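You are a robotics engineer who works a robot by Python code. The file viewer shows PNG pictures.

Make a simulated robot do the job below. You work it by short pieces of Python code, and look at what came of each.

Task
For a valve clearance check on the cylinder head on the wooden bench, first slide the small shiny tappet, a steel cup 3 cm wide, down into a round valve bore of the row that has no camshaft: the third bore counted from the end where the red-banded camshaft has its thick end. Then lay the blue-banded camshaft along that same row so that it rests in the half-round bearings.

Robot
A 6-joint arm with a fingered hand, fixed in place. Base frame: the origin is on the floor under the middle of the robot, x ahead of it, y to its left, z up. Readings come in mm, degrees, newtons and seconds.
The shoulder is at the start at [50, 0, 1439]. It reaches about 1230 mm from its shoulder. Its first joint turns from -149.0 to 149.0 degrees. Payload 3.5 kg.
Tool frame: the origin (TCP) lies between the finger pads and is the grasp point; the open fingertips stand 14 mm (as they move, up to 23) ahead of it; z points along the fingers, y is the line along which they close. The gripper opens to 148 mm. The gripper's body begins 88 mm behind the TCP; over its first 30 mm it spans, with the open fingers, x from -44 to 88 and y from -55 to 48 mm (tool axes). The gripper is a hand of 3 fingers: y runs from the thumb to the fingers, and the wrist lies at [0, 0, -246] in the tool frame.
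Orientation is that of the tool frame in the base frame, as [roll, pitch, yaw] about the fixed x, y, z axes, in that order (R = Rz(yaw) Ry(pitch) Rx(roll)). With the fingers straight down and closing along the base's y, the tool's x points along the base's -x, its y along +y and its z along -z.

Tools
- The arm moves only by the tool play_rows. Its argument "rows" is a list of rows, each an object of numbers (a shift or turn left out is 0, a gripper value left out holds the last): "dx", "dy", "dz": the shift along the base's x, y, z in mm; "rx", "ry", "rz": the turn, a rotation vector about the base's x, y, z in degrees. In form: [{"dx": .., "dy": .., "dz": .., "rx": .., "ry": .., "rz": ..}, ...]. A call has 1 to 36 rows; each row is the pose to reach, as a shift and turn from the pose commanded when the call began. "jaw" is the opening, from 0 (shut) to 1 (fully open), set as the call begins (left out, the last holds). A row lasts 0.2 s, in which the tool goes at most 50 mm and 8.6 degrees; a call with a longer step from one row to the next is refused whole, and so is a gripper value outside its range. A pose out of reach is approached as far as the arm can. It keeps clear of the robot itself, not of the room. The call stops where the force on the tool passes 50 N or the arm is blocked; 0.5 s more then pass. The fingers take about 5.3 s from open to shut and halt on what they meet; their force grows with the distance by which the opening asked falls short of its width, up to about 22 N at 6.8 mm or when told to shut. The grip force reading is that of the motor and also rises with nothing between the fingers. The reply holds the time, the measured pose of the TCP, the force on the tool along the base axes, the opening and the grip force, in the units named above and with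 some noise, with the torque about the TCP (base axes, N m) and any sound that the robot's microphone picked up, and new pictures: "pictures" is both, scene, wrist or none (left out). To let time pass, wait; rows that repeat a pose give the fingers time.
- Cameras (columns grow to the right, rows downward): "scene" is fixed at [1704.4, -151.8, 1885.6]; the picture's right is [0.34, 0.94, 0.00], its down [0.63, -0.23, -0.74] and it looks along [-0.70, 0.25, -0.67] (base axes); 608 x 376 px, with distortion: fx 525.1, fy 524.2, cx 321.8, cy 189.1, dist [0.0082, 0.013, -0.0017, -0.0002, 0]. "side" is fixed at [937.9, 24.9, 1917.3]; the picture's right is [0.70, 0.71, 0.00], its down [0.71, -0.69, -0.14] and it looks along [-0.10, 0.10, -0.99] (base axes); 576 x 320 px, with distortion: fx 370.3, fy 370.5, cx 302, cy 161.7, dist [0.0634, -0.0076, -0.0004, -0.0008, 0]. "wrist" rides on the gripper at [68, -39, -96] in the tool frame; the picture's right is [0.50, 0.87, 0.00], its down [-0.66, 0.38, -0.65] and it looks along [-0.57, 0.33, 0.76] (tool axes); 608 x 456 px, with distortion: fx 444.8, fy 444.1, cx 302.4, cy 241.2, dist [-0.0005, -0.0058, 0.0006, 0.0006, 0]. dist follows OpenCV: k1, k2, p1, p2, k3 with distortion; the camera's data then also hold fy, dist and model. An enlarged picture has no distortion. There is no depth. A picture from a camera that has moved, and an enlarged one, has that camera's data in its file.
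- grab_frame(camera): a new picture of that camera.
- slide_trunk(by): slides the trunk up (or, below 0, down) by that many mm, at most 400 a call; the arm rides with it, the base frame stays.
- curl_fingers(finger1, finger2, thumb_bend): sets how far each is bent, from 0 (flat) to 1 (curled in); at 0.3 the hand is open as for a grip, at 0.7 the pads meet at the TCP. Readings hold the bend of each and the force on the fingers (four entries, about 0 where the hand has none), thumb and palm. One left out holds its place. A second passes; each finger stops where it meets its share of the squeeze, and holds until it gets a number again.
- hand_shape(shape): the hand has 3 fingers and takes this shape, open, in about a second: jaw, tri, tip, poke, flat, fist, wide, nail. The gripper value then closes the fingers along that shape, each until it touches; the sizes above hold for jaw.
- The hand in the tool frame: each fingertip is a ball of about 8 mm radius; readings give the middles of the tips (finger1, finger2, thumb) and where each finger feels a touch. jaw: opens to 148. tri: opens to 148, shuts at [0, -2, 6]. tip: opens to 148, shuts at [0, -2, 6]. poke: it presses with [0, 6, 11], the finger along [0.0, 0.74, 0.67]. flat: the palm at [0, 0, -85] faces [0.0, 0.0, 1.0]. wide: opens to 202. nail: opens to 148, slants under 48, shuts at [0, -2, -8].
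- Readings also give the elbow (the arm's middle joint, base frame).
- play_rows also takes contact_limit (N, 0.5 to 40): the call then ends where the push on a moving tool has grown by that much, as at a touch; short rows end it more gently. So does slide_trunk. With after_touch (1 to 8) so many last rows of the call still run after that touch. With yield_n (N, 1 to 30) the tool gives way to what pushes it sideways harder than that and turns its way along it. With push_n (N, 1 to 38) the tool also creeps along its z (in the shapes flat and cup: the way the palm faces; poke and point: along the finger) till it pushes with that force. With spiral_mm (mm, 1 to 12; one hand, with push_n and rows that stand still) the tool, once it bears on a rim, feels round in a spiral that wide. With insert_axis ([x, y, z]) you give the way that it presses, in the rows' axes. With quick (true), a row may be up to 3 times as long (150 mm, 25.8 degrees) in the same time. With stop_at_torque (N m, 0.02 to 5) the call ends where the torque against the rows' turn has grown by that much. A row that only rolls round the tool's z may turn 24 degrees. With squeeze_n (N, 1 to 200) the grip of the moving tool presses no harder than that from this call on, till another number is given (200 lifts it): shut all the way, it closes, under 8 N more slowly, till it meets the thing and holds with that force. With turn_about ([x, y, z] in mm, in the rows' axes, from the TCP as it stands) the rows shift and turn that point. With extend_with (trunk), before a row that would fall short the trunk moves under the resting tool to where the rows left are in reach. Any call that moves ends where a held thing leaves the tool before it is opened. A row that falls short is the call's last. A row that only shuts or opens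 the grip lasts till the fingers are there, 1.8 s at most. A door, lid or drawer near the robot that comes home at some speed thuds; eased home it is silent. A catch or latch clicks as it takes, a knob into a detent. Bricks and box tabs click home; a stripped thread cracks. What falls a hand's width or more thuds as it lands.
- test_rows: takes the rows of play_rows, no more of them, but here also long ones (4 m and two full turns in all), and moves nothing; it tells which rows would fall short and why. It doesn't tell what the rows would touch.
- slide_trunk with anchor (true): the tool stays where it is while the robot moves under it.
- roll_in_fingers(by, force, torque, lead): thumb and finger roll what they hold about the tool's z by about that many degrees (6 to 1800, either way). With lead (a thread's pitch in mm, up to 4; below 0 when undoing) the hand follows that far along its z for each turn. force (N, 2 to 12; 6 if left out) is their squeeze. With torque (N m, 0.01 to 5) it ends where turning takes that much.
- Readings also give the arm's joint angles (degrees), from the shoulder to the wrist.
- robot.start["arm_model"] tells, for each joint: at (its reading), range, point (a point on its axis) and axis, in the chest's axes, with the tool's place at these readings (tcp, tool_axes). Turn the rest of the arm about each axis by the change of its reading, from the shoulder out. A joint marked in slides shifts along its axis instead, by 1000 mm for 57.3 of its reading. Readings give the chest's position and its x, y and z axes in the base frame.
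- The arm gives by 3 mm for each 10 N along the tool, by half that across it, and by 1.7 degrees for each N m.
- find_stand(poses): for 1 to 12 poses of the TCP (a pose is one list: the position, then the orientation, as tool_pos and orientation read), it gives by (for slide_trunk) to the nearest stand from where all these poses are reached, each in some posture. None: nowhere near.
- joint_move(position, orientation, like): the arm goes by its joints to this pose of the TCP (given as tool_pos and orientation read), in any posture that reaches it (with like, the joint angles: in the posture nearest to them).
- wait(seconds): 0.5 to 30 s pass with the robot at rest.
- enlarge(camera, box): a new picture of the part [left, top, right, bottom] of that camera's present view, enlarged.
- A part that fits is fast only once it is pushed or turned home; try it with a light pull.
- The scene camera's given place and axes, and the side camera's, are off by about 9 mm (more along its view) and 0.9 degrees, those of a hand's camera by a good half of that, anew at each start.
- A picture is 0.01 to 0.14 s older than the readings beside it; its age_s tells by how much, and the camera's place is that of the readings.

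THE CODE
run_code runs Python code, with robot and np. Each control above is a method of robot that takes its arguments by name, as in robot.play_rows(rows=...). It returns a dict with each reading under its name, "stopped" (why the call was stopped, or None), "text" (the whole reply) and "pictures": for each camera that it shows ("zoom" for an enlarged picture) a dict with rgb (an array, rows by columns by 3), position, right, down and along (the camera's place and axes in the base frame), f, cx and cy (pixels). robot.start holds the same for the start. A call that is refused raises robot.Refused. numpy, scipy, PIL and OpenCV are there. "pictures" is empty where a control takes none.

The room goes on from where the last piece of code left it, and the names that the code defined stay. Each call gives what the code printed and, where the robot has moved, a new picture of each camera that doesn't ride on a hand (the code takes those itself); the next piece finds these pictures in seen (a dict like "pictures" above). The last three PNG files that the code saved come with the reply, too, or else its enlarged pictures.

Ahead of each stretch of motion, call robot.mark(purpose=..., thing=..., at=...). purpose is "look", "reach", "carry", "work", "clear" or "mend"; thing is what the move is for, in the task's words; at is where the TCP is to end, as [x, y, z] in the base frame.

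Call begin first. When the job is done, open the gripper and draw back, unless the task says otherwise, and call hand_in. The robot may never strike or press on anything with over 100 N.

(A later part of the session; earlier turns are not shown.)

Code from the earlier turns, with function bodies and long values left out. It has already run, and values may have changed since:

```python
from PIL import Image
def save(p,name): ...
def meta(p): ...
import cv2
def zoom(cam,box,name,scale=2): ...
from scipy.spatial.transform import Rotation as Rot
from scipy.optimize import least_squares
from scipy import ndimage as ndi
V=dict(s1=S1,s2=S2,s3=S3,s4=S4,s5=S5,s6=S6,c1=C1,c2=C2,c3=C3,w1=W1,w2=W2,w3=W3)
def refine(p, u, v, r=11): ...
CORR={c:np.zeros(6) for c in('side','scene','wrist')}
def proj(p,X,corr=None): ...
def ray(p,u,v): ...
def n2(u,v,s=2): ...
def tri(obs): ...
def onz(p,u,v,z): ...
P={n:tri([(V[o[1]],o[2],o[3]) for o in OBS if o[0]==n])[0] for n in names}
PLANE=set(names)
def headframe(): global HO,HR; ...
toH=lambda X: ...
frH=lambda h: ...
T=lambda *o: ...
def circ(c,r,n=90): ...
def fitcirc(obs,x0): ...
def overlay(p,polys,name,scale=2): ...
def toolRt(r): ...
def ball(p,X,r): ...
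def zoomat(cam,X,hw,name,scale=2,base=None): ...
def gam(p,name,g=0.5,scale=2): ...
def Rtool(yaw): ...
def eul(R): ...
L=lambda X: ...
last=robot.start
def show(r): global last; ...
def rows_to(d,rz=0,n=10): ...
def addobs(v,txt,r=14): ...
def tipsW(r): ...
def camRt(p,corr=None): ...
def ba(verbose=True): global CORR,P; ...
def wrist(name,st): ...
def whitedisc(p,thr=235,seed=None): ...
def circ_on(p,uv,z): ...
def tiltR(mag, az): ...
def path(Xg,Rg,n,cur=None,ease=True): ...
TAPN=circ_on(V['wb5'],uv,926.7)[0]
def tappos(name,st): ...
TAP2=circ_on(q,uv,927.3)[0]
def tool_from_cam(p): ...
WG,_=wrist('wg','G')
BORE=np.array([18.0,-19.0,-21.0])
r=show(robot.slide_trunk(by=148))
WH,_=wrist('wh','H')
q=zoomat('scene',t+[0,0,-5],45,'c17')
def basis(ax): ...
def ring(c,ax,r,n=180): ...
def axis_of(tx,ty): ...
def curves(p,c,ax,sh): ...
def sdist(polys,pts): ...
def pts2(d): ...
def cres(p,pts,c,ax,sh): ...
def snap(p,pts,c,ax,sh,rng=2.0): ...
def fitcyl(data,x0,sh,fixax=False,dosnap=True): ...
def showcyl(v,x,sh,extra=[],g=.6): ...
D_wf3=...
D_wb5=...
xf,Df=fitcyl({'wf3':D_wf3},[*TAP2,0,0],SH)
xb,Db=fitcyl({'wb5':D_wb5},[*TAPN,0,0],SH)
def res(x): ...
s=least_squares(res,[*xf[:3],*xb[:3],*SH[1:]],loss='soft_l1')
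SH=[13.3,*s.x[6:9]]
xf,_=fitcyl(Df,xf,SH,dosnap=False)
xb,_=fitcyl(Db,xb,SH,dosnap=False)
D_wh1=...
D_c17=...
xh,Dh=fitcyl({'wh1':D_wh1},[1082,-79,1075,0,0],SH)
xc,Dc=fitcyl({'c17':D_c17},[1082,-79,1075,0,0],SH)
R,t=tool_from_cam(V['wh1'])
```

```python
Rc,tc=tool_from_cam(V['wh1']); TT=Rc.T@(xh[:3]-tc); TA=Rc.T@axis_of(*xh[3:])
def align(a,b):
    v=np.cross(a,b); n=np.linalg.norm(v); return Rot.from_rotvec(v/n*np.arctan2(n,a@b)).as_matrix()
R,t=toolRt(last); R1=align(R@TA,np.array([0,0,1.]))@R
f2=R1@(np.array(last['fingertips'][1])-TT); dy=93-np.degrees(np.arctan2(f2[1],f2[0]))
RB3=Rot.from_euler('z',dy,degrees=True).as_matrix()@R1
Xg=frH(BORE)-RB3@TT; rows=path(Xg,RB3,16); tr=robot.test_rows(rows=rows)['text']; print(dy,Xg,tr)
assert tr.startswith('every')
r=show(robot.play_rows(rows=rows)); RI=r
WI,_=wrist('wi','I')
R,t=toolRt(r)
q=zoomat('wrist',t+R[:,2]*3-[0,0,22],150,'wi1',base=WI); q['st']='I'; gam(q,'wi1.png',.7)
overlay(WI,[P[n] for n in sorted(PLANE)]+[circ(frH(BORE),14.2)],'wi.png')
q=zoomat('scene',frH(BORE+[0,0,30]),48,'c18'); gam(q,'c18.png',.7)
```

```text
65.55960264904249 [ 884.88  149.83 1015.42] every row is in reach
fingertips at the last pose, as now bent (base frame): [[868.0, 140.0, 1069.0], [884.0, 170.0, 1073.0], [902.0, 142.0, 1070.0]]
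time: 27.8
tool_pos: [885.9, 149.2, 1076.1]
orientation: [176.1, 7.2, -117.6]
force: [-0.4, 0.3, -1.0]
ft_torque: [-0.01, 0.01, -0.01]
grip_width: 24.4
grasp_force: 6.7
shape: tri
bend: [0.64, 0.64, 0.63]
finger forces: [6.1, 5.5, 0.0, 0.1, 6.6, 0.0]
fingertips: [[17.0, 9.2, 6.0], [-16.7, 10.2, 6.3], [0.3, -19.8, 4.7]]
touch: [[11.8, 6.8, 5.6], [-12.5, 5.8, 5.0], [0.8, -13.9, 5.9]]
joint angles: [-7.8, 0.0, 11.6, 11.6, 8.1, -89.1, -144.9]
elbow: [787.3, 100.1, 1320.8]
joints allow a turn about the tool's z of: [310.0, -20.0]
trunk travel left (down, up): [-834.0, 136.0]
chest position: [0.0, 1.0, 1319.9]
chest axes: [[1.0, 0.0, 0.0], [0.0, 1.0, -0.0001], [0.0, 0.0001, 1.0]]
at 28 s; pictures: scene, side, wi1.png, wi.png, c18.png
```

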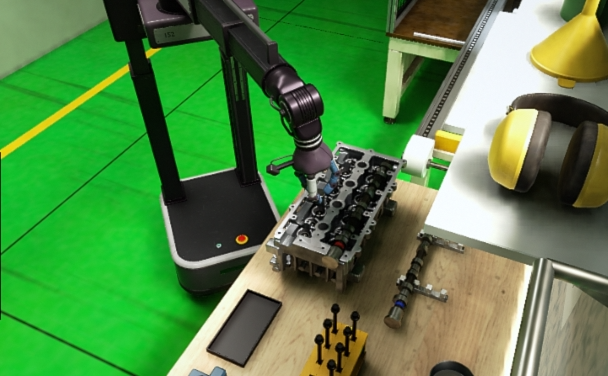

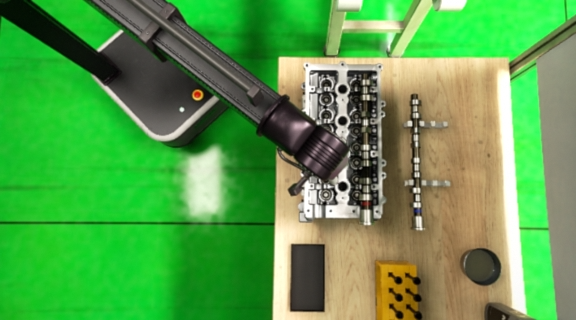

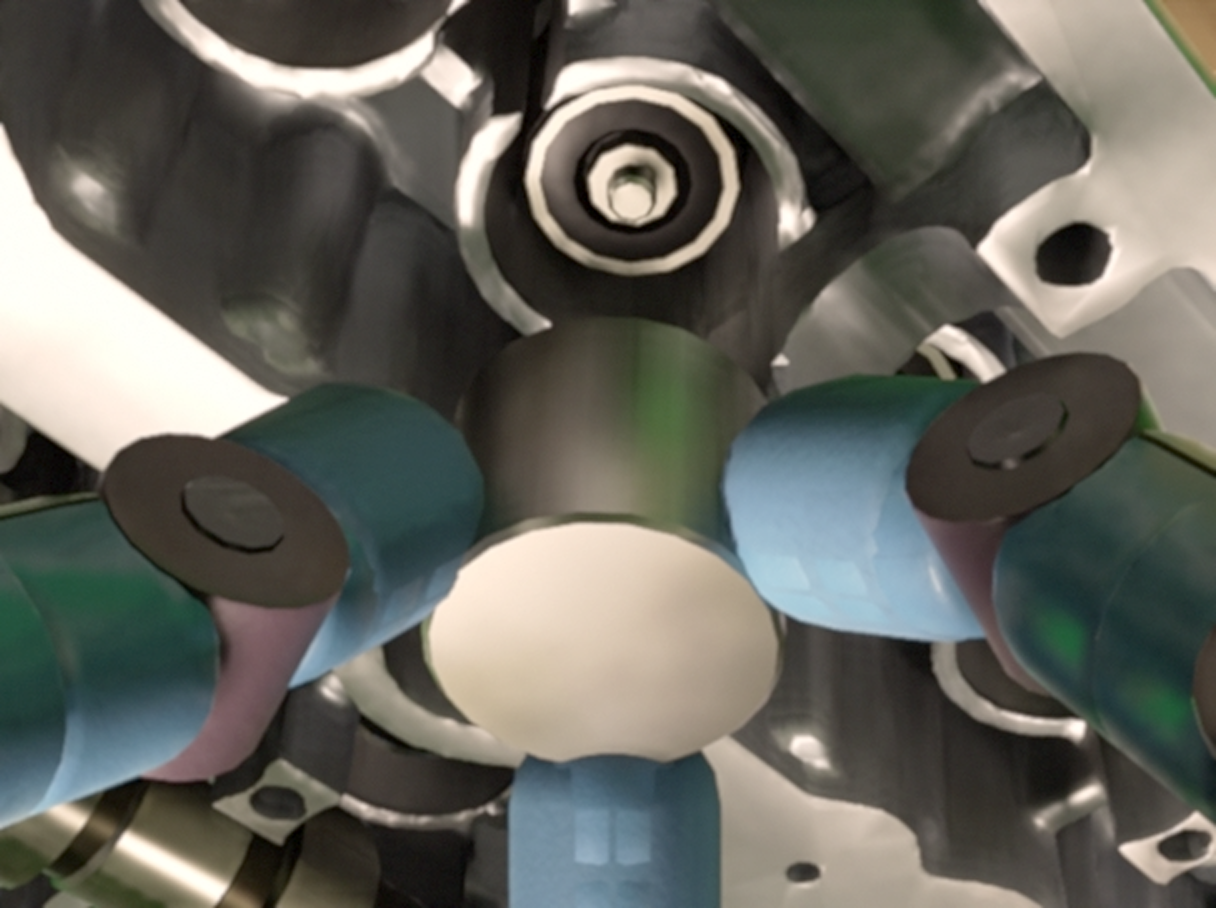

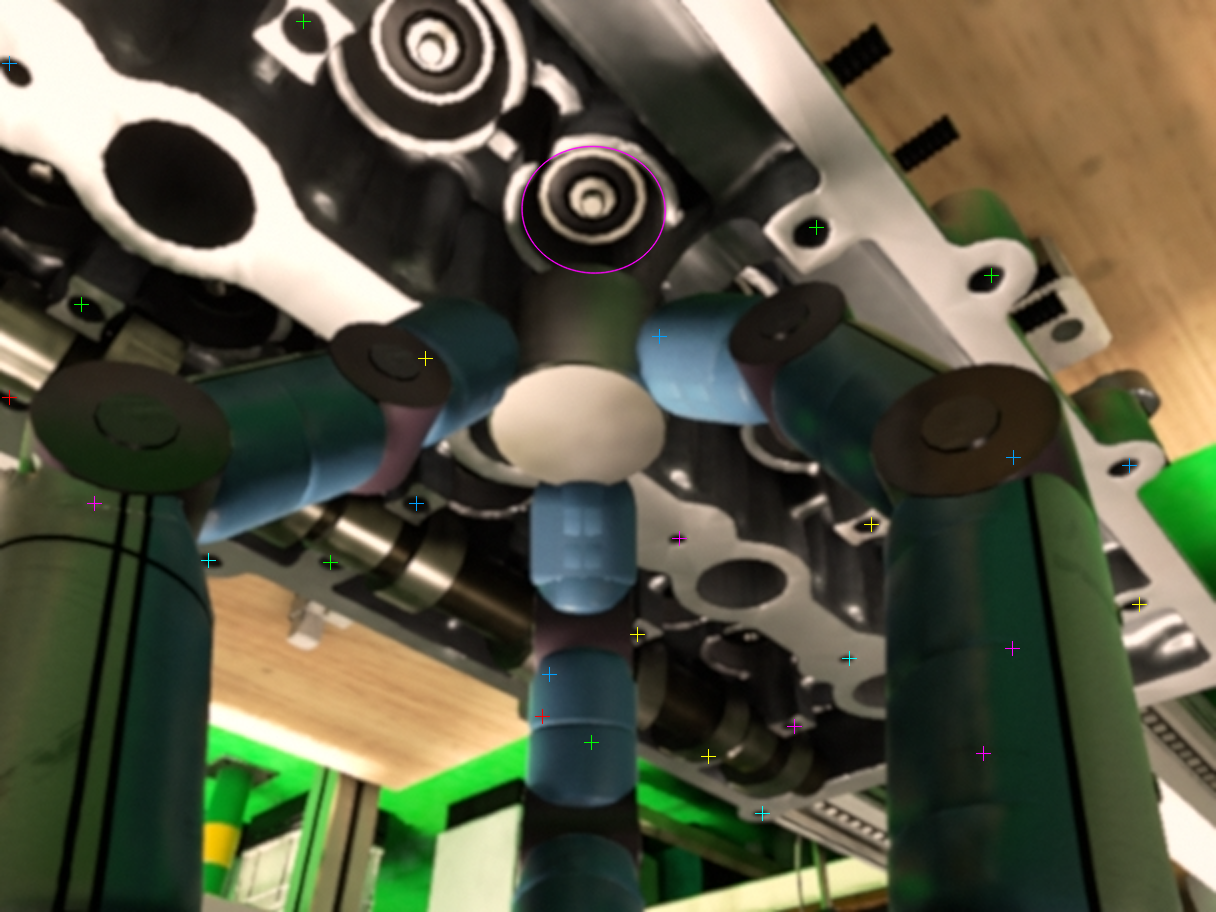

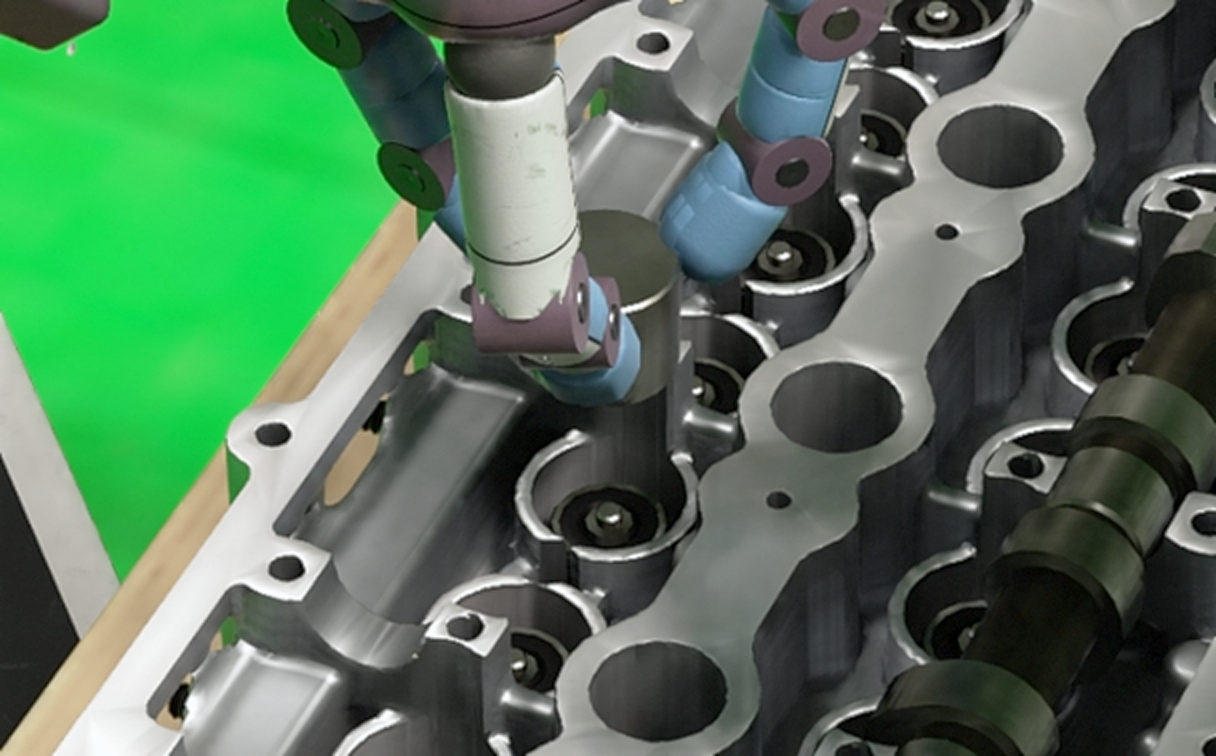

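```python
def blob(p,u,v,rad):
    g=ndi.gaussian_filter(p['rgb'].astype(float).mean(2),1.0)
    gs=ndi.gaussian_filter(g,rad*0.35); yy,xx=np.mgrid[:g.shape[0],:g.shape[1]]; rr=np.hypot(xx-u,yy-v)
    i=np.argmin(np.where(rr<rad*0.9,gs,1e9)); y0,x0=np.unravel_index(i,g.shape)
    for it in range(2):
        lo=g[int(y0)-1:int(y0)+2,int(x0)-1:int(x0)+2].mean(); E=[]
        for a in np.linspace(0,2*np.pi,48,endpoint=False):
            s=np.arange(0,rad*2.0,.25); pr=ndi.map_coordinates(g,[y0+s*np.sin(a),x0+s*np.cos(a)],order=1,mode='nearest'); d=np.gradient(ndi.gaussian_filter1d(pr,3)); k=d.argmax(); E.append([x0+s[k]*np.cos(a),y0+s[k]*np.sin(a)])
        E=np.array(E,np.float32); keep=np.ones(len(E),bool)
        for j in range(4):
            (cx,cy),(A,B),an=cv2.fitEllipse(E[keep]); an=np.radians(an); D=(E-[cx,cy])@np.array([[np.cos(an),-np.sin(an)],[np.sin(an),np.cos(an)]]); e=np.abs(np.hypot(D[:,0]/A*2,D[:,1]/B*2)-1); keep=e<max(.07,np.percentile(e,80))
        x0,y0=cx,cy
    return cx,cy,E,np.median(e)
def locate(base,st,hs):
    obs=[];tiles=[]
    for n in hs:
        q=zoomat('wrist',P[n],70,'tmp',base=base); q['st']=st; u,v=proj(q,P[n]); rad=np.abs(proj(q,circ(P[n],2.9))-[u,v]).max()
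        try: cx,cy,E,e=blob(q,u,v,rad)
        except Exception as ex: print(n,'fail'); continue
        obs.append((n,q,cx,cy,e)); im=q['rgb'].copy()
        for x in E: cv2.circle(im,(int(round(x[0])),int(round(x[1]))),1,(255,0,0),-1)
        tl=cv2.getRectSubPix(im,(180,150),(float(cx),float(cy))); cv2.putText(tl,n,(3,14),0,.5,(0,255,0)); tiles.append(tl)
    while len(tiles)%5: tiles.append(tiles[0]*0)
    Image.fromarray(np.vstack([np.hstack(tiles[i:i+5]) for i in range(0,len(tiles),5)])).save('tmp.png')
    return obs
def solve_st(st,obs,skip=()):
    obs=[o for o in obs if o[0] not in skip]
    def res(x):
        C=dict(CORR); C[st]=x
        return np.concatenate([(proj(q,P[n],C)-[u,v])/q['f']*((P[n]-q['position'])@q['along'])/.08 for n,q,u,v,e in obs]+[x/[3,3,3,.2,.2,.2]])
    s=least_squares(res,np.zeros(6),loss='soft_l1'); CORR[st]=s.x
    print(st,s.x,'sd',np.sqrt(np.diag(np.linalg.inv(s.jac.T@s.jac))),{o[0]:np.round(s.fun[2*i:2*i+2]*.08,2).tolist() for i,o in enumerate(obs)})
solve_st('I',[(n,WI,*n2(u,v),0) for n,u,v in [('BI1',304,31),('BL2',811,232),('L2',985,279),('RI1',86,310),('L3',1124,467),('H3',678,539),('H4',849,658)]])
oI=locate(WI,'I',['BI1','BL2','L2','L3','RI1','RI2','H3','H4','BI3','R4'])
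solve_st('I',oI)
R,t=toolRt(last)
q=zoomat('wrist',t+R[:,2]*3-[0,0,10],80,'wi2',base=WI); q['st']='I'; gam(q,'wi2.png',.6)
q=zoomat('wrist',frH(BORE),60,'wi3',base=WI); q['st']='I'; gam(q,'wi3.png',.6)
```

```text
I [ 0.96 -0.38 -1.84  0.03 -0.22  0.12] sd [0.24 0.23 0.09 0.07 0.06 0.05] {'BI1': [-0.02, 0.1], 'BL2': [0.0, 0.07], 'L2': [0.04, -0.04], 'RI1': [0.01, -0.06], 'L3': [0.04, -0.14], 'H3': [0.02, -0.01], 'H4': [-0.27, 0.07]}
I [ 0.9  -0.11 -2.02  0.06 -0.2  -0.22] sd [0.24 0.13 0.09 0.03 0.06 0.05] {'BI1': [0.12, -0.29], 'BL2': [0.04, -0.07], 'L2': [-0.03, 0.02], 'L3': [-0.03, 0.14], 'RI1': [-0.0, 0.09], 'RI2': [-0.35, 0.12], 'H3': [0.03, -0.21], 'H4': [-0.02, 0.02], 'BI3': [-0.03, -0.01], 'R4': [0.08, -0.03]}
at 28 s; pictures: tmp.png, wi2.png, wi3.png
```

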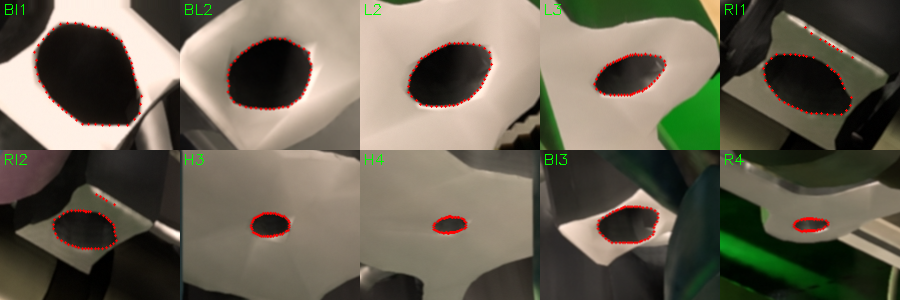

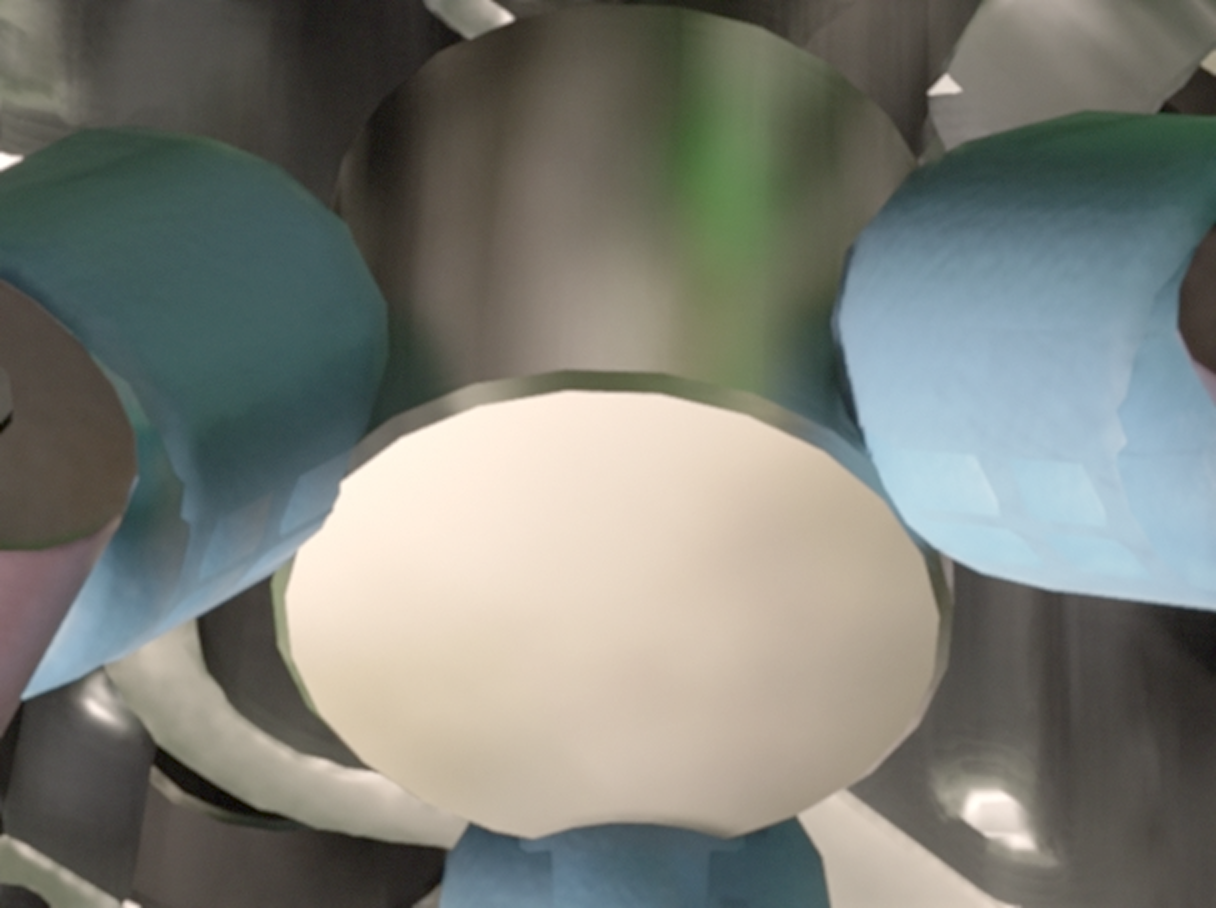

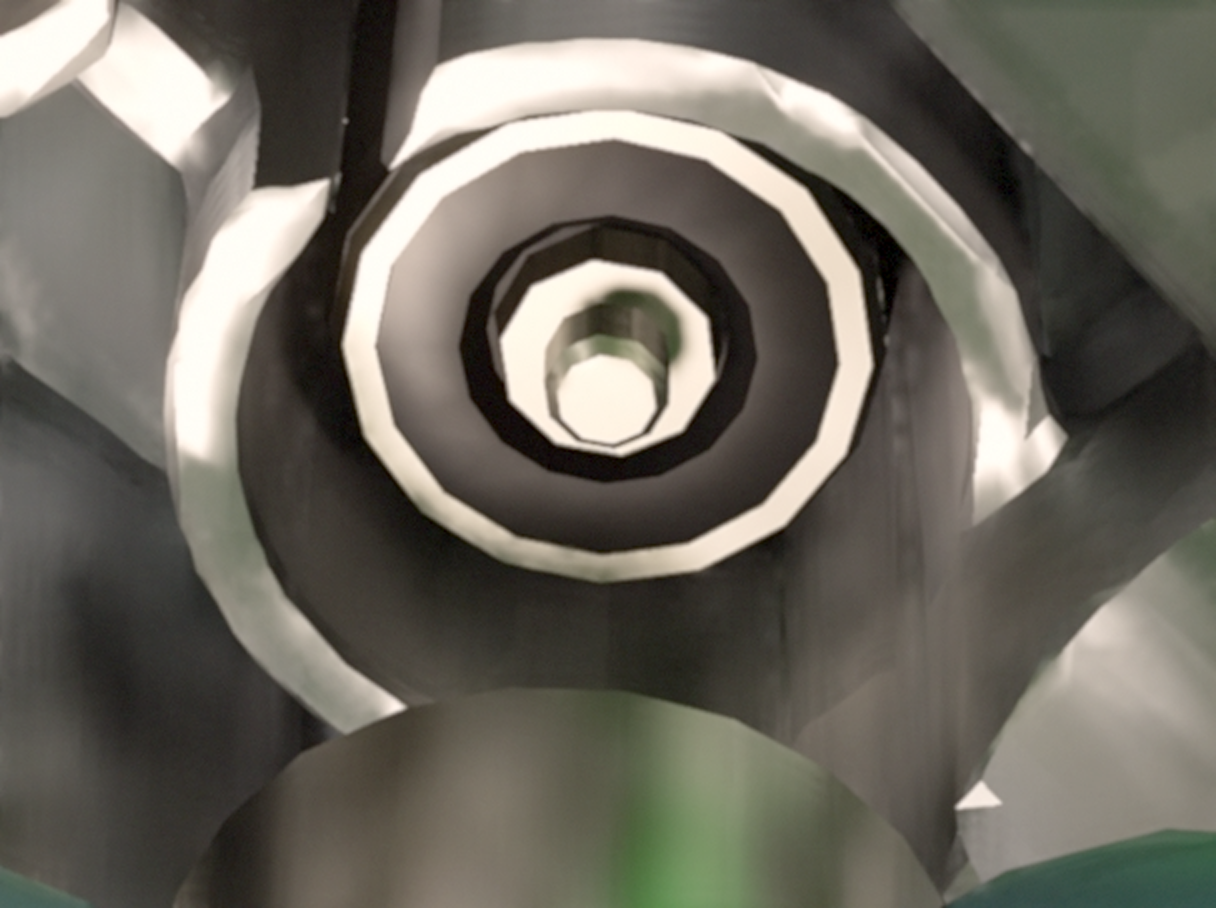

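```python
X,e=T('s7',582,320,'c4',615,382,'w4',447,497,'wi3',607,398); print('stem3',toH(X),e)
obs=[('s7',512,320),('s7',653,320),('s7',610,385),('s7',530,368),('s7',528,275),('s7',636,273),
('c4',537,366),('c4',690,366),('c4',615,420),('c4',560,322),('w4',233,495),('w4',300,615),('w4',400,660),('w4',480,671),('w4',260,435)]+[('wi3',u,v) for u,v in [(237,420),(250,310),(300,240),(255,540),(300,620),(390,698),(430,148),(500,124),(610,110),(760,146),(860,212),(940,310),(972,400),(975,490)]]*2
print(fitcirc(obs,[17,-19,-20,14]))
obs=[('s7',527,320),('s7',635,320),('s7',581,267),('s7',581,376),('c4',558,392),('c4',671,392),('c4',615,352),('w4',316,440),('w4',400,548),('w4',470,568)]+[('wi3',u,v) for u,v in [(342,346),(874,354),(607,584),(612,111),(420,178),(798,184),(785,524),(420,517)]]
print('retainer',fitcirc(obs,[17,-19,-28,10]))
D_wi2=pts2(dict(top=[287,600,293,565,370,460,440,421,520,398,610,391,700,401,790,436,860,483,908,535,933,590,935,655,905,735,850,783,790,818,490,829,420,802,350,750,305,680],ch=[440,396,520,376,610,370,700,380,790,411,850,448],bot=[350,150,380,105,430,62,490,29,550,10,690,11,770,32,840,74,895,130]))
D_c18=pts2(dict(ch=[590,210,620,211,648,220],top=[635,307,655,297,670,283],side=[679,300,679,340],bot=[645,398,665,387]))
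R,t=toolRt(last)
xi,Di=fitcyl({'wi2':D_wi2},[*(t+R@TT),0,0],SH)
def rep(x,sh=None):
    sh=sh or SH; ax=axis_of(*x[3:5]); print('top',toH(x[:3]),'bottom',toH(x[:3]-ax*sh[3]),'lean b,a',np.degrees(ax@HR)[:2])
rep(xi)
Dc={'c18':snap(V['c18'],D_c18,xi[:3],axis_of(*xi[3:]),SH,1.5)}
def res(x):
    sh=np.array(SH)*x[5]; return np.concatenate([cres(V['wi2'],Di['wi2'],x[:3],axis_of(*x[3:5]),sh),2*cres(V['c18'],Dc['c18'],x[:3],axis_of(*x[3:5]),sh)])
s=least_squares(res,[*xi,1.]); print(s.x,round(s.x[5],4),s.fun[-10:]); rep(s.x)
showcyl('wi2',xi,SH); showcyl('c18',xi,SH)
Rc,tc=tool_from_cam(V['wi2']); C0=CORR['I']; CORR['I']=np.zeros(6); x_,_=fitcyl(Di,xi,SH,dosnap=False); CORR['I']=C0
print('in tool',Rc.T@(x_[:3]-tc),np.degrees(Rc.T@axis_of(*x_[3:])),'before',TT,np.degrees(TA))
```

```text
stem3 [ 18.29 -19.26 -25.6 ] [0.12, 0.33, 0.17, 0.33]
(array([ 18.13, -19.29, -20.95,  14.6 ]), array([-0.41, -0.65, -0.02,  0.14, -0.74, -0.71, -0.04, -0.19,  0.69,  0.48, -0.15,  0.01, -0.31, -0.24, -0.02, -0.07,  0.33,  0.06,  0.14,  0.26,
        0.21, -0.18, -0.18, -0.05, -0.1 , -0.13,  0.07,  0.26,  0.45, -0.07,  0.33,  0.06,  0.14,  0.26,  0.21, -0.18, -0.18, -0.05, -0.1 , -0.13,
        0.07,  0.26,  0.45]))
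retainer (array([ 18.29, -19.08, -28.56,  10.84]), array([ 0.16, -0.13,  0.19,  0.24,  0.05, -0.28, -0.38, -0.01,  0.02, -0.06,  0.02,  0.11,  0.12, -0.2 , -0.17, -0.03,  0.05,  0.29]))
cyl [ 885.35  148.84 1074.85    0.41    0.45] sd [0.02 0.08 0.09 0.09 0.07] rms 0.59
top [ 17.35 -20.78  40.74] bottom [ 17.1  -20.79  17.01] lean b,a [0.6  0.03]
[ 885.38  149.66 1074.04    0.52    0.48    1.01] 1.0082 [-0.16 -0.13 -0.56  5.62 -0.93 -1.33  1.72  0.84  0.54 -0.05]
top [ 17.95 -20.22  39.94] bottom [ 17.66 -20.21  16.2 ] lean b,a [ 0.71 -0.03]
cyl [ 885.65  150.55 1073.67    0.71    0.4 ] sd [0.02 0.08 0.09 0.09 0.07] rms 0.59
in tool [-0.31  0.24  2.4 ] [ -7.74   3.44 -56.67] before [-0.2   0.47  2.4 ] [ -7.13   3.75 -56.73]
at 28 s; pictures: wi2.png, c18.png
```

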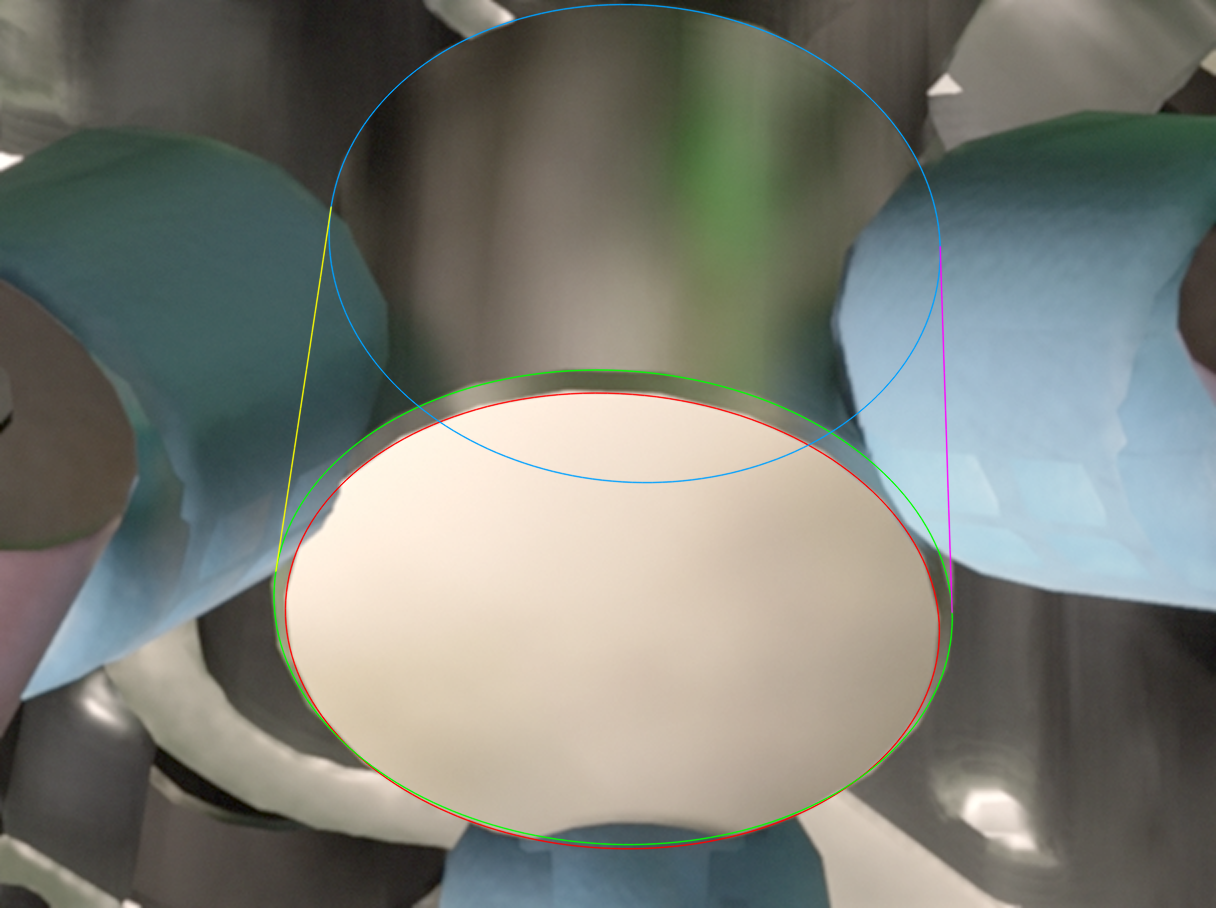

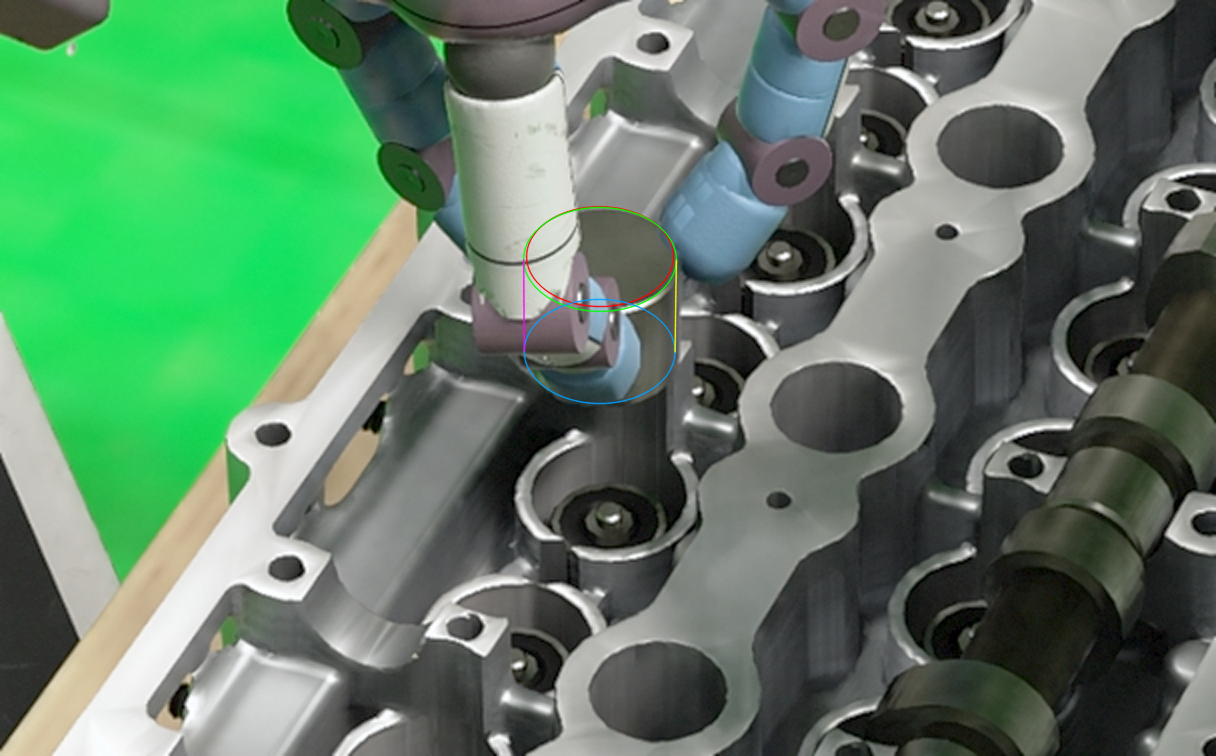

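```python
SH=list(np.array(SH)*1.008); BORE=np.array([18.25,-19.2,-21.0])
r=show(robot.slide_trunk(by=-28,contact_limit=3)); RJ=r
WJ,_=wrist('wj','J'); CORR['J']=CORR['I'].copy()
overlay(WJ,[P[n] for n in sorted(PLANE)]+[circ(frH(BORE),14.6)],'wj.png')
def samezoom(ref,name,st):
    q=robot.enlarge(camera='wrist',box=ref)['pictures']['zoom']; q['cam']='wrist'; q['st']=st; V[name]=q; return q
R,t=toolRt(RI); C0=CORR['I']; u,v=proj(WI,t+R[:,2]*3-[0,0,10]); BOX=[float(u-80),float(v-60),float(u+80),float(v+60)]
q=samezoom(BOX,'wj2','J'); print(q['f'],q['cx'],q['cy'],V['wi2']['f'],V['wi2']['cx'],V['wi2']['cy']); gam(q,'wj2.png',.6)
q=zoomat('scene',frH(BORE+[0,0,20]),48,'c19'); gam(q,'c19.png',.7)
```

```text
time: 30.2
tool_pos: [884.6, 149.6, 1048.0]
orientation: [176.0, 7.1, -117.6]
force: [0.1, 0.6, -0.1]
ft_torque: [0.02, -0.03, 0.02]
grip_width: 25.1
grasp_force: 7.2
shape: tri
bend: [0.64, 0.64, 0.63]
finger forces: [5.9, 5.7, 0.0, 0.1, 6.9, 0.0]
fingertips: [[15.2, 9.0, 5.2], [-16.7, 9.2, 5.2], [0.7, -20.2, 5.9]]
touch: [[11.0, 6.4, 6.3], [-12.9, 6.5, 6.0], [0.2, -14.1, 5.9]]
joint angles: [-7.8, 0.0, 11.6, 11.6, 8.1, -89.1, -144.9]
elbow: [786.0, 99.9, 1290.1]
trunk travel left (down, up): [-806.0, 164.0]
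chest position: [-0.5, 0.4, 1292.1]
chest axes: [[1.0, 0.0, 0.0], [0.0, 1.0, -0.0001], [0.0, 0.0001, 1.0]]
1679.4 356.6 416.1 1679.4 356.6 416.1
at 30 s; pictures: scene, side, wj.png, wj2.png, c19.png
```

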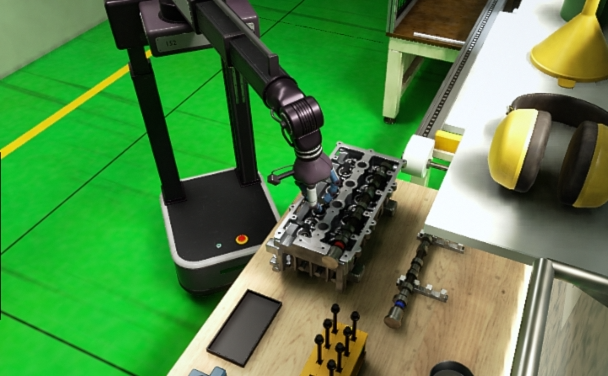

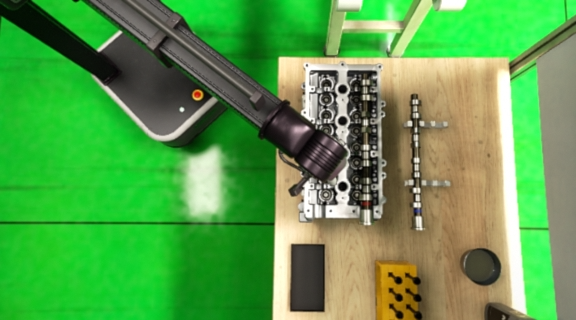

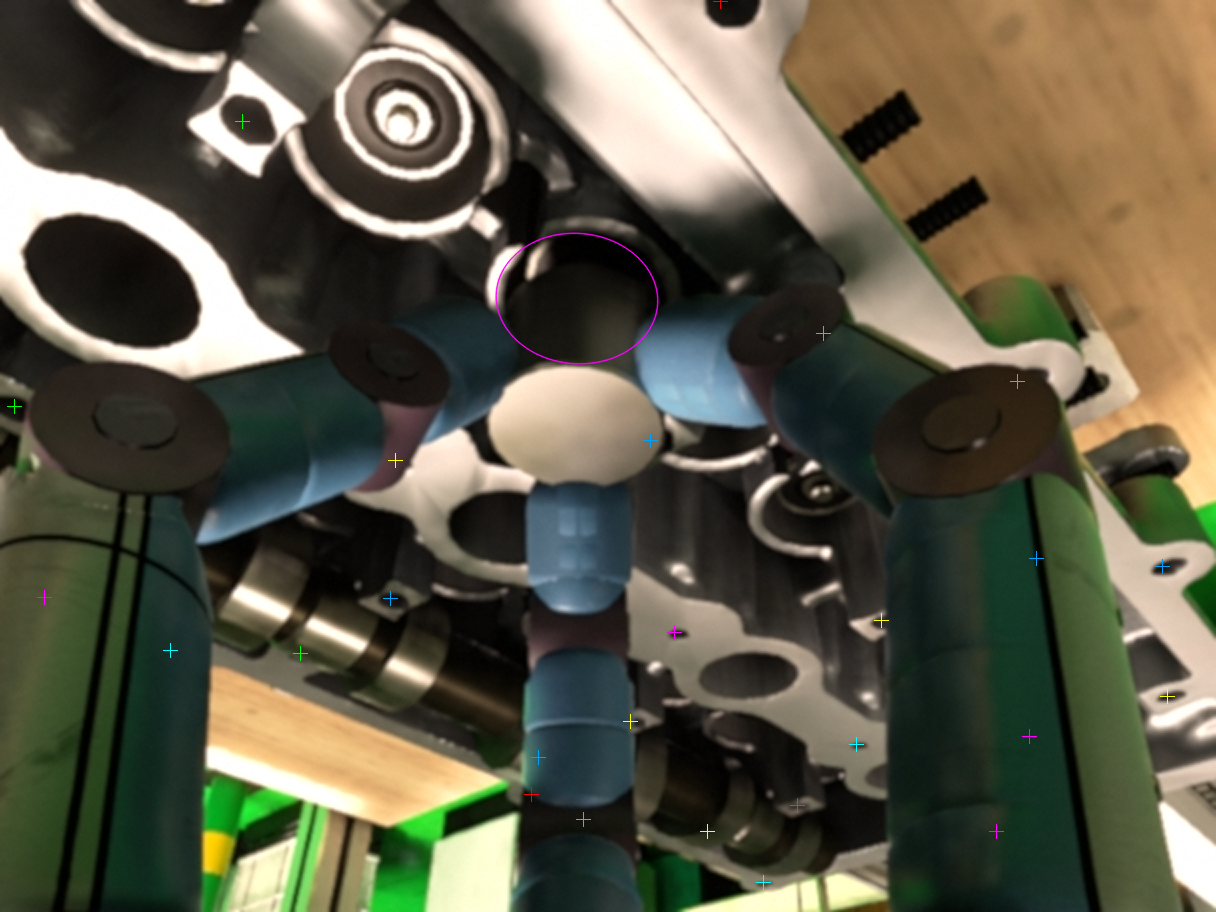

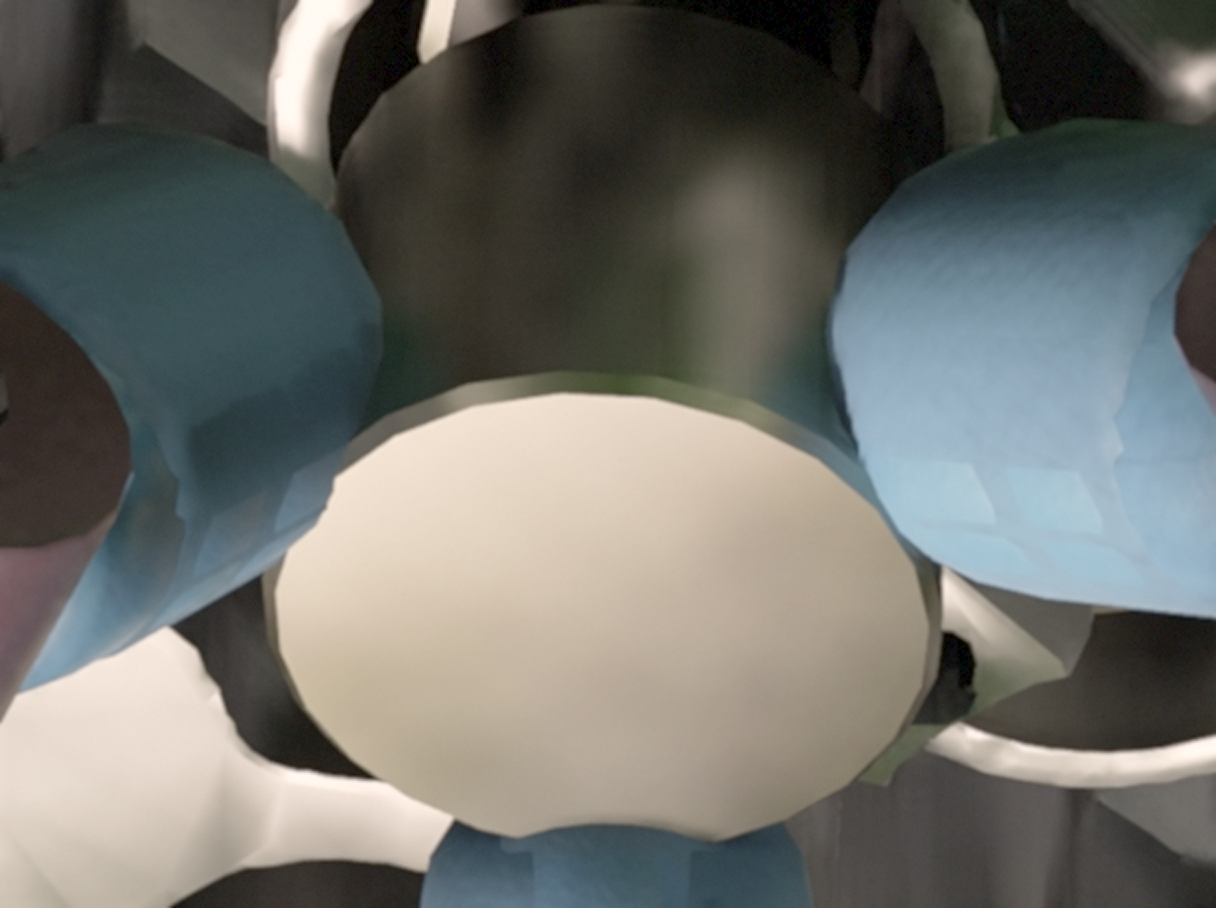

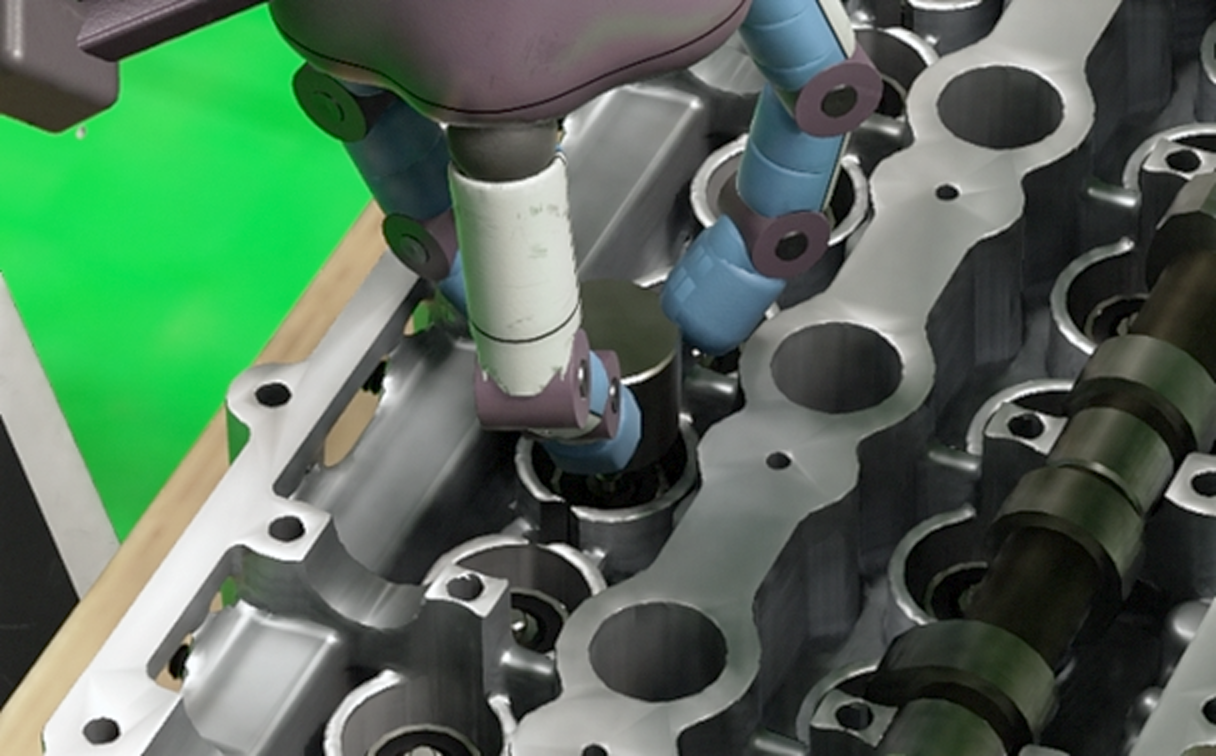

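```python
solve_st('J',[(n,WJ,*n2(u,v),0) for n,u,v in [('BI1',249,119),('L3',1168,566),('H3',678,632),('H4',858,744),('RI2',393,597)]])
oJ=locate(WJ,'J',['BI1','L3','RI2','H3','H4','BL4','R4'])
solve_st('J',oJ)
def shiftpts(D,dx,dy): return {k:v+[dx,dy] for k,v in D.items()}
R,t=toolRt(last)
Dj={k:v+([-4.5,1] if k!='bot' else [-3,0]) for k,v in Di['wi2'].items()}
xj,Dj=fitcyl({'wj2':Dj},[*(t+R@TT),0,0],SH); xj,Dj=fitcyl(Dj,xj,SH); rep(xj)
showcyl('wj2',xj,SH,[circ(frH(BORE),14.6),circ(P['BI2'],2.9)]); showcyl('c19',xj,SH,[circ(frH(BORE),14.6)])
```

```text
J [-0.83 -0.4  -1.22 -0.07  0.02 -0.31] sd [0.4  0.34 0.28 0.09 0.11 0.07] {'BI1': [-0.02, -0.23], 'L3': [-0.09, 0.07], 'H3': [-0.04, -0.02], 'H4': [0.08, -0.05], 'RI2': [0.08, 0.2]}
J [-0.73 -1.29 -0.93 -0.17 -0.07 -0.14] sd [0.36 0.53 0.2  0.15 0.09 0.04] {'BI1': [-0.27, 0.25], 'L3': [0.01, 0.08], 'RI2': [0.06, -0.04], 'H3': [0.04, -0.07], 'H4': [0.07, -0.26], 'BL4': [0.01, -0.06], 'R4': [-1.5, 2.98]}
cyl [ 885.1   149.82 1045.72    1.45    0.31] sd [0.02 0.09 0.11 0.12 0.09] rms 0.72
cyl [ 885.1   149.82 1045.72    1.42    0.31] sd [0.02 0.1  0.11 0.12 0.09] rms 0.76
top [ 17.86 -19.91  11.61] bottom [ 17.35 -19.58 -12.3 ] lean b,a [ 1.22 -0.78]
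at 30 s; pictures: tmp.png, wj2.png, c19.png
```

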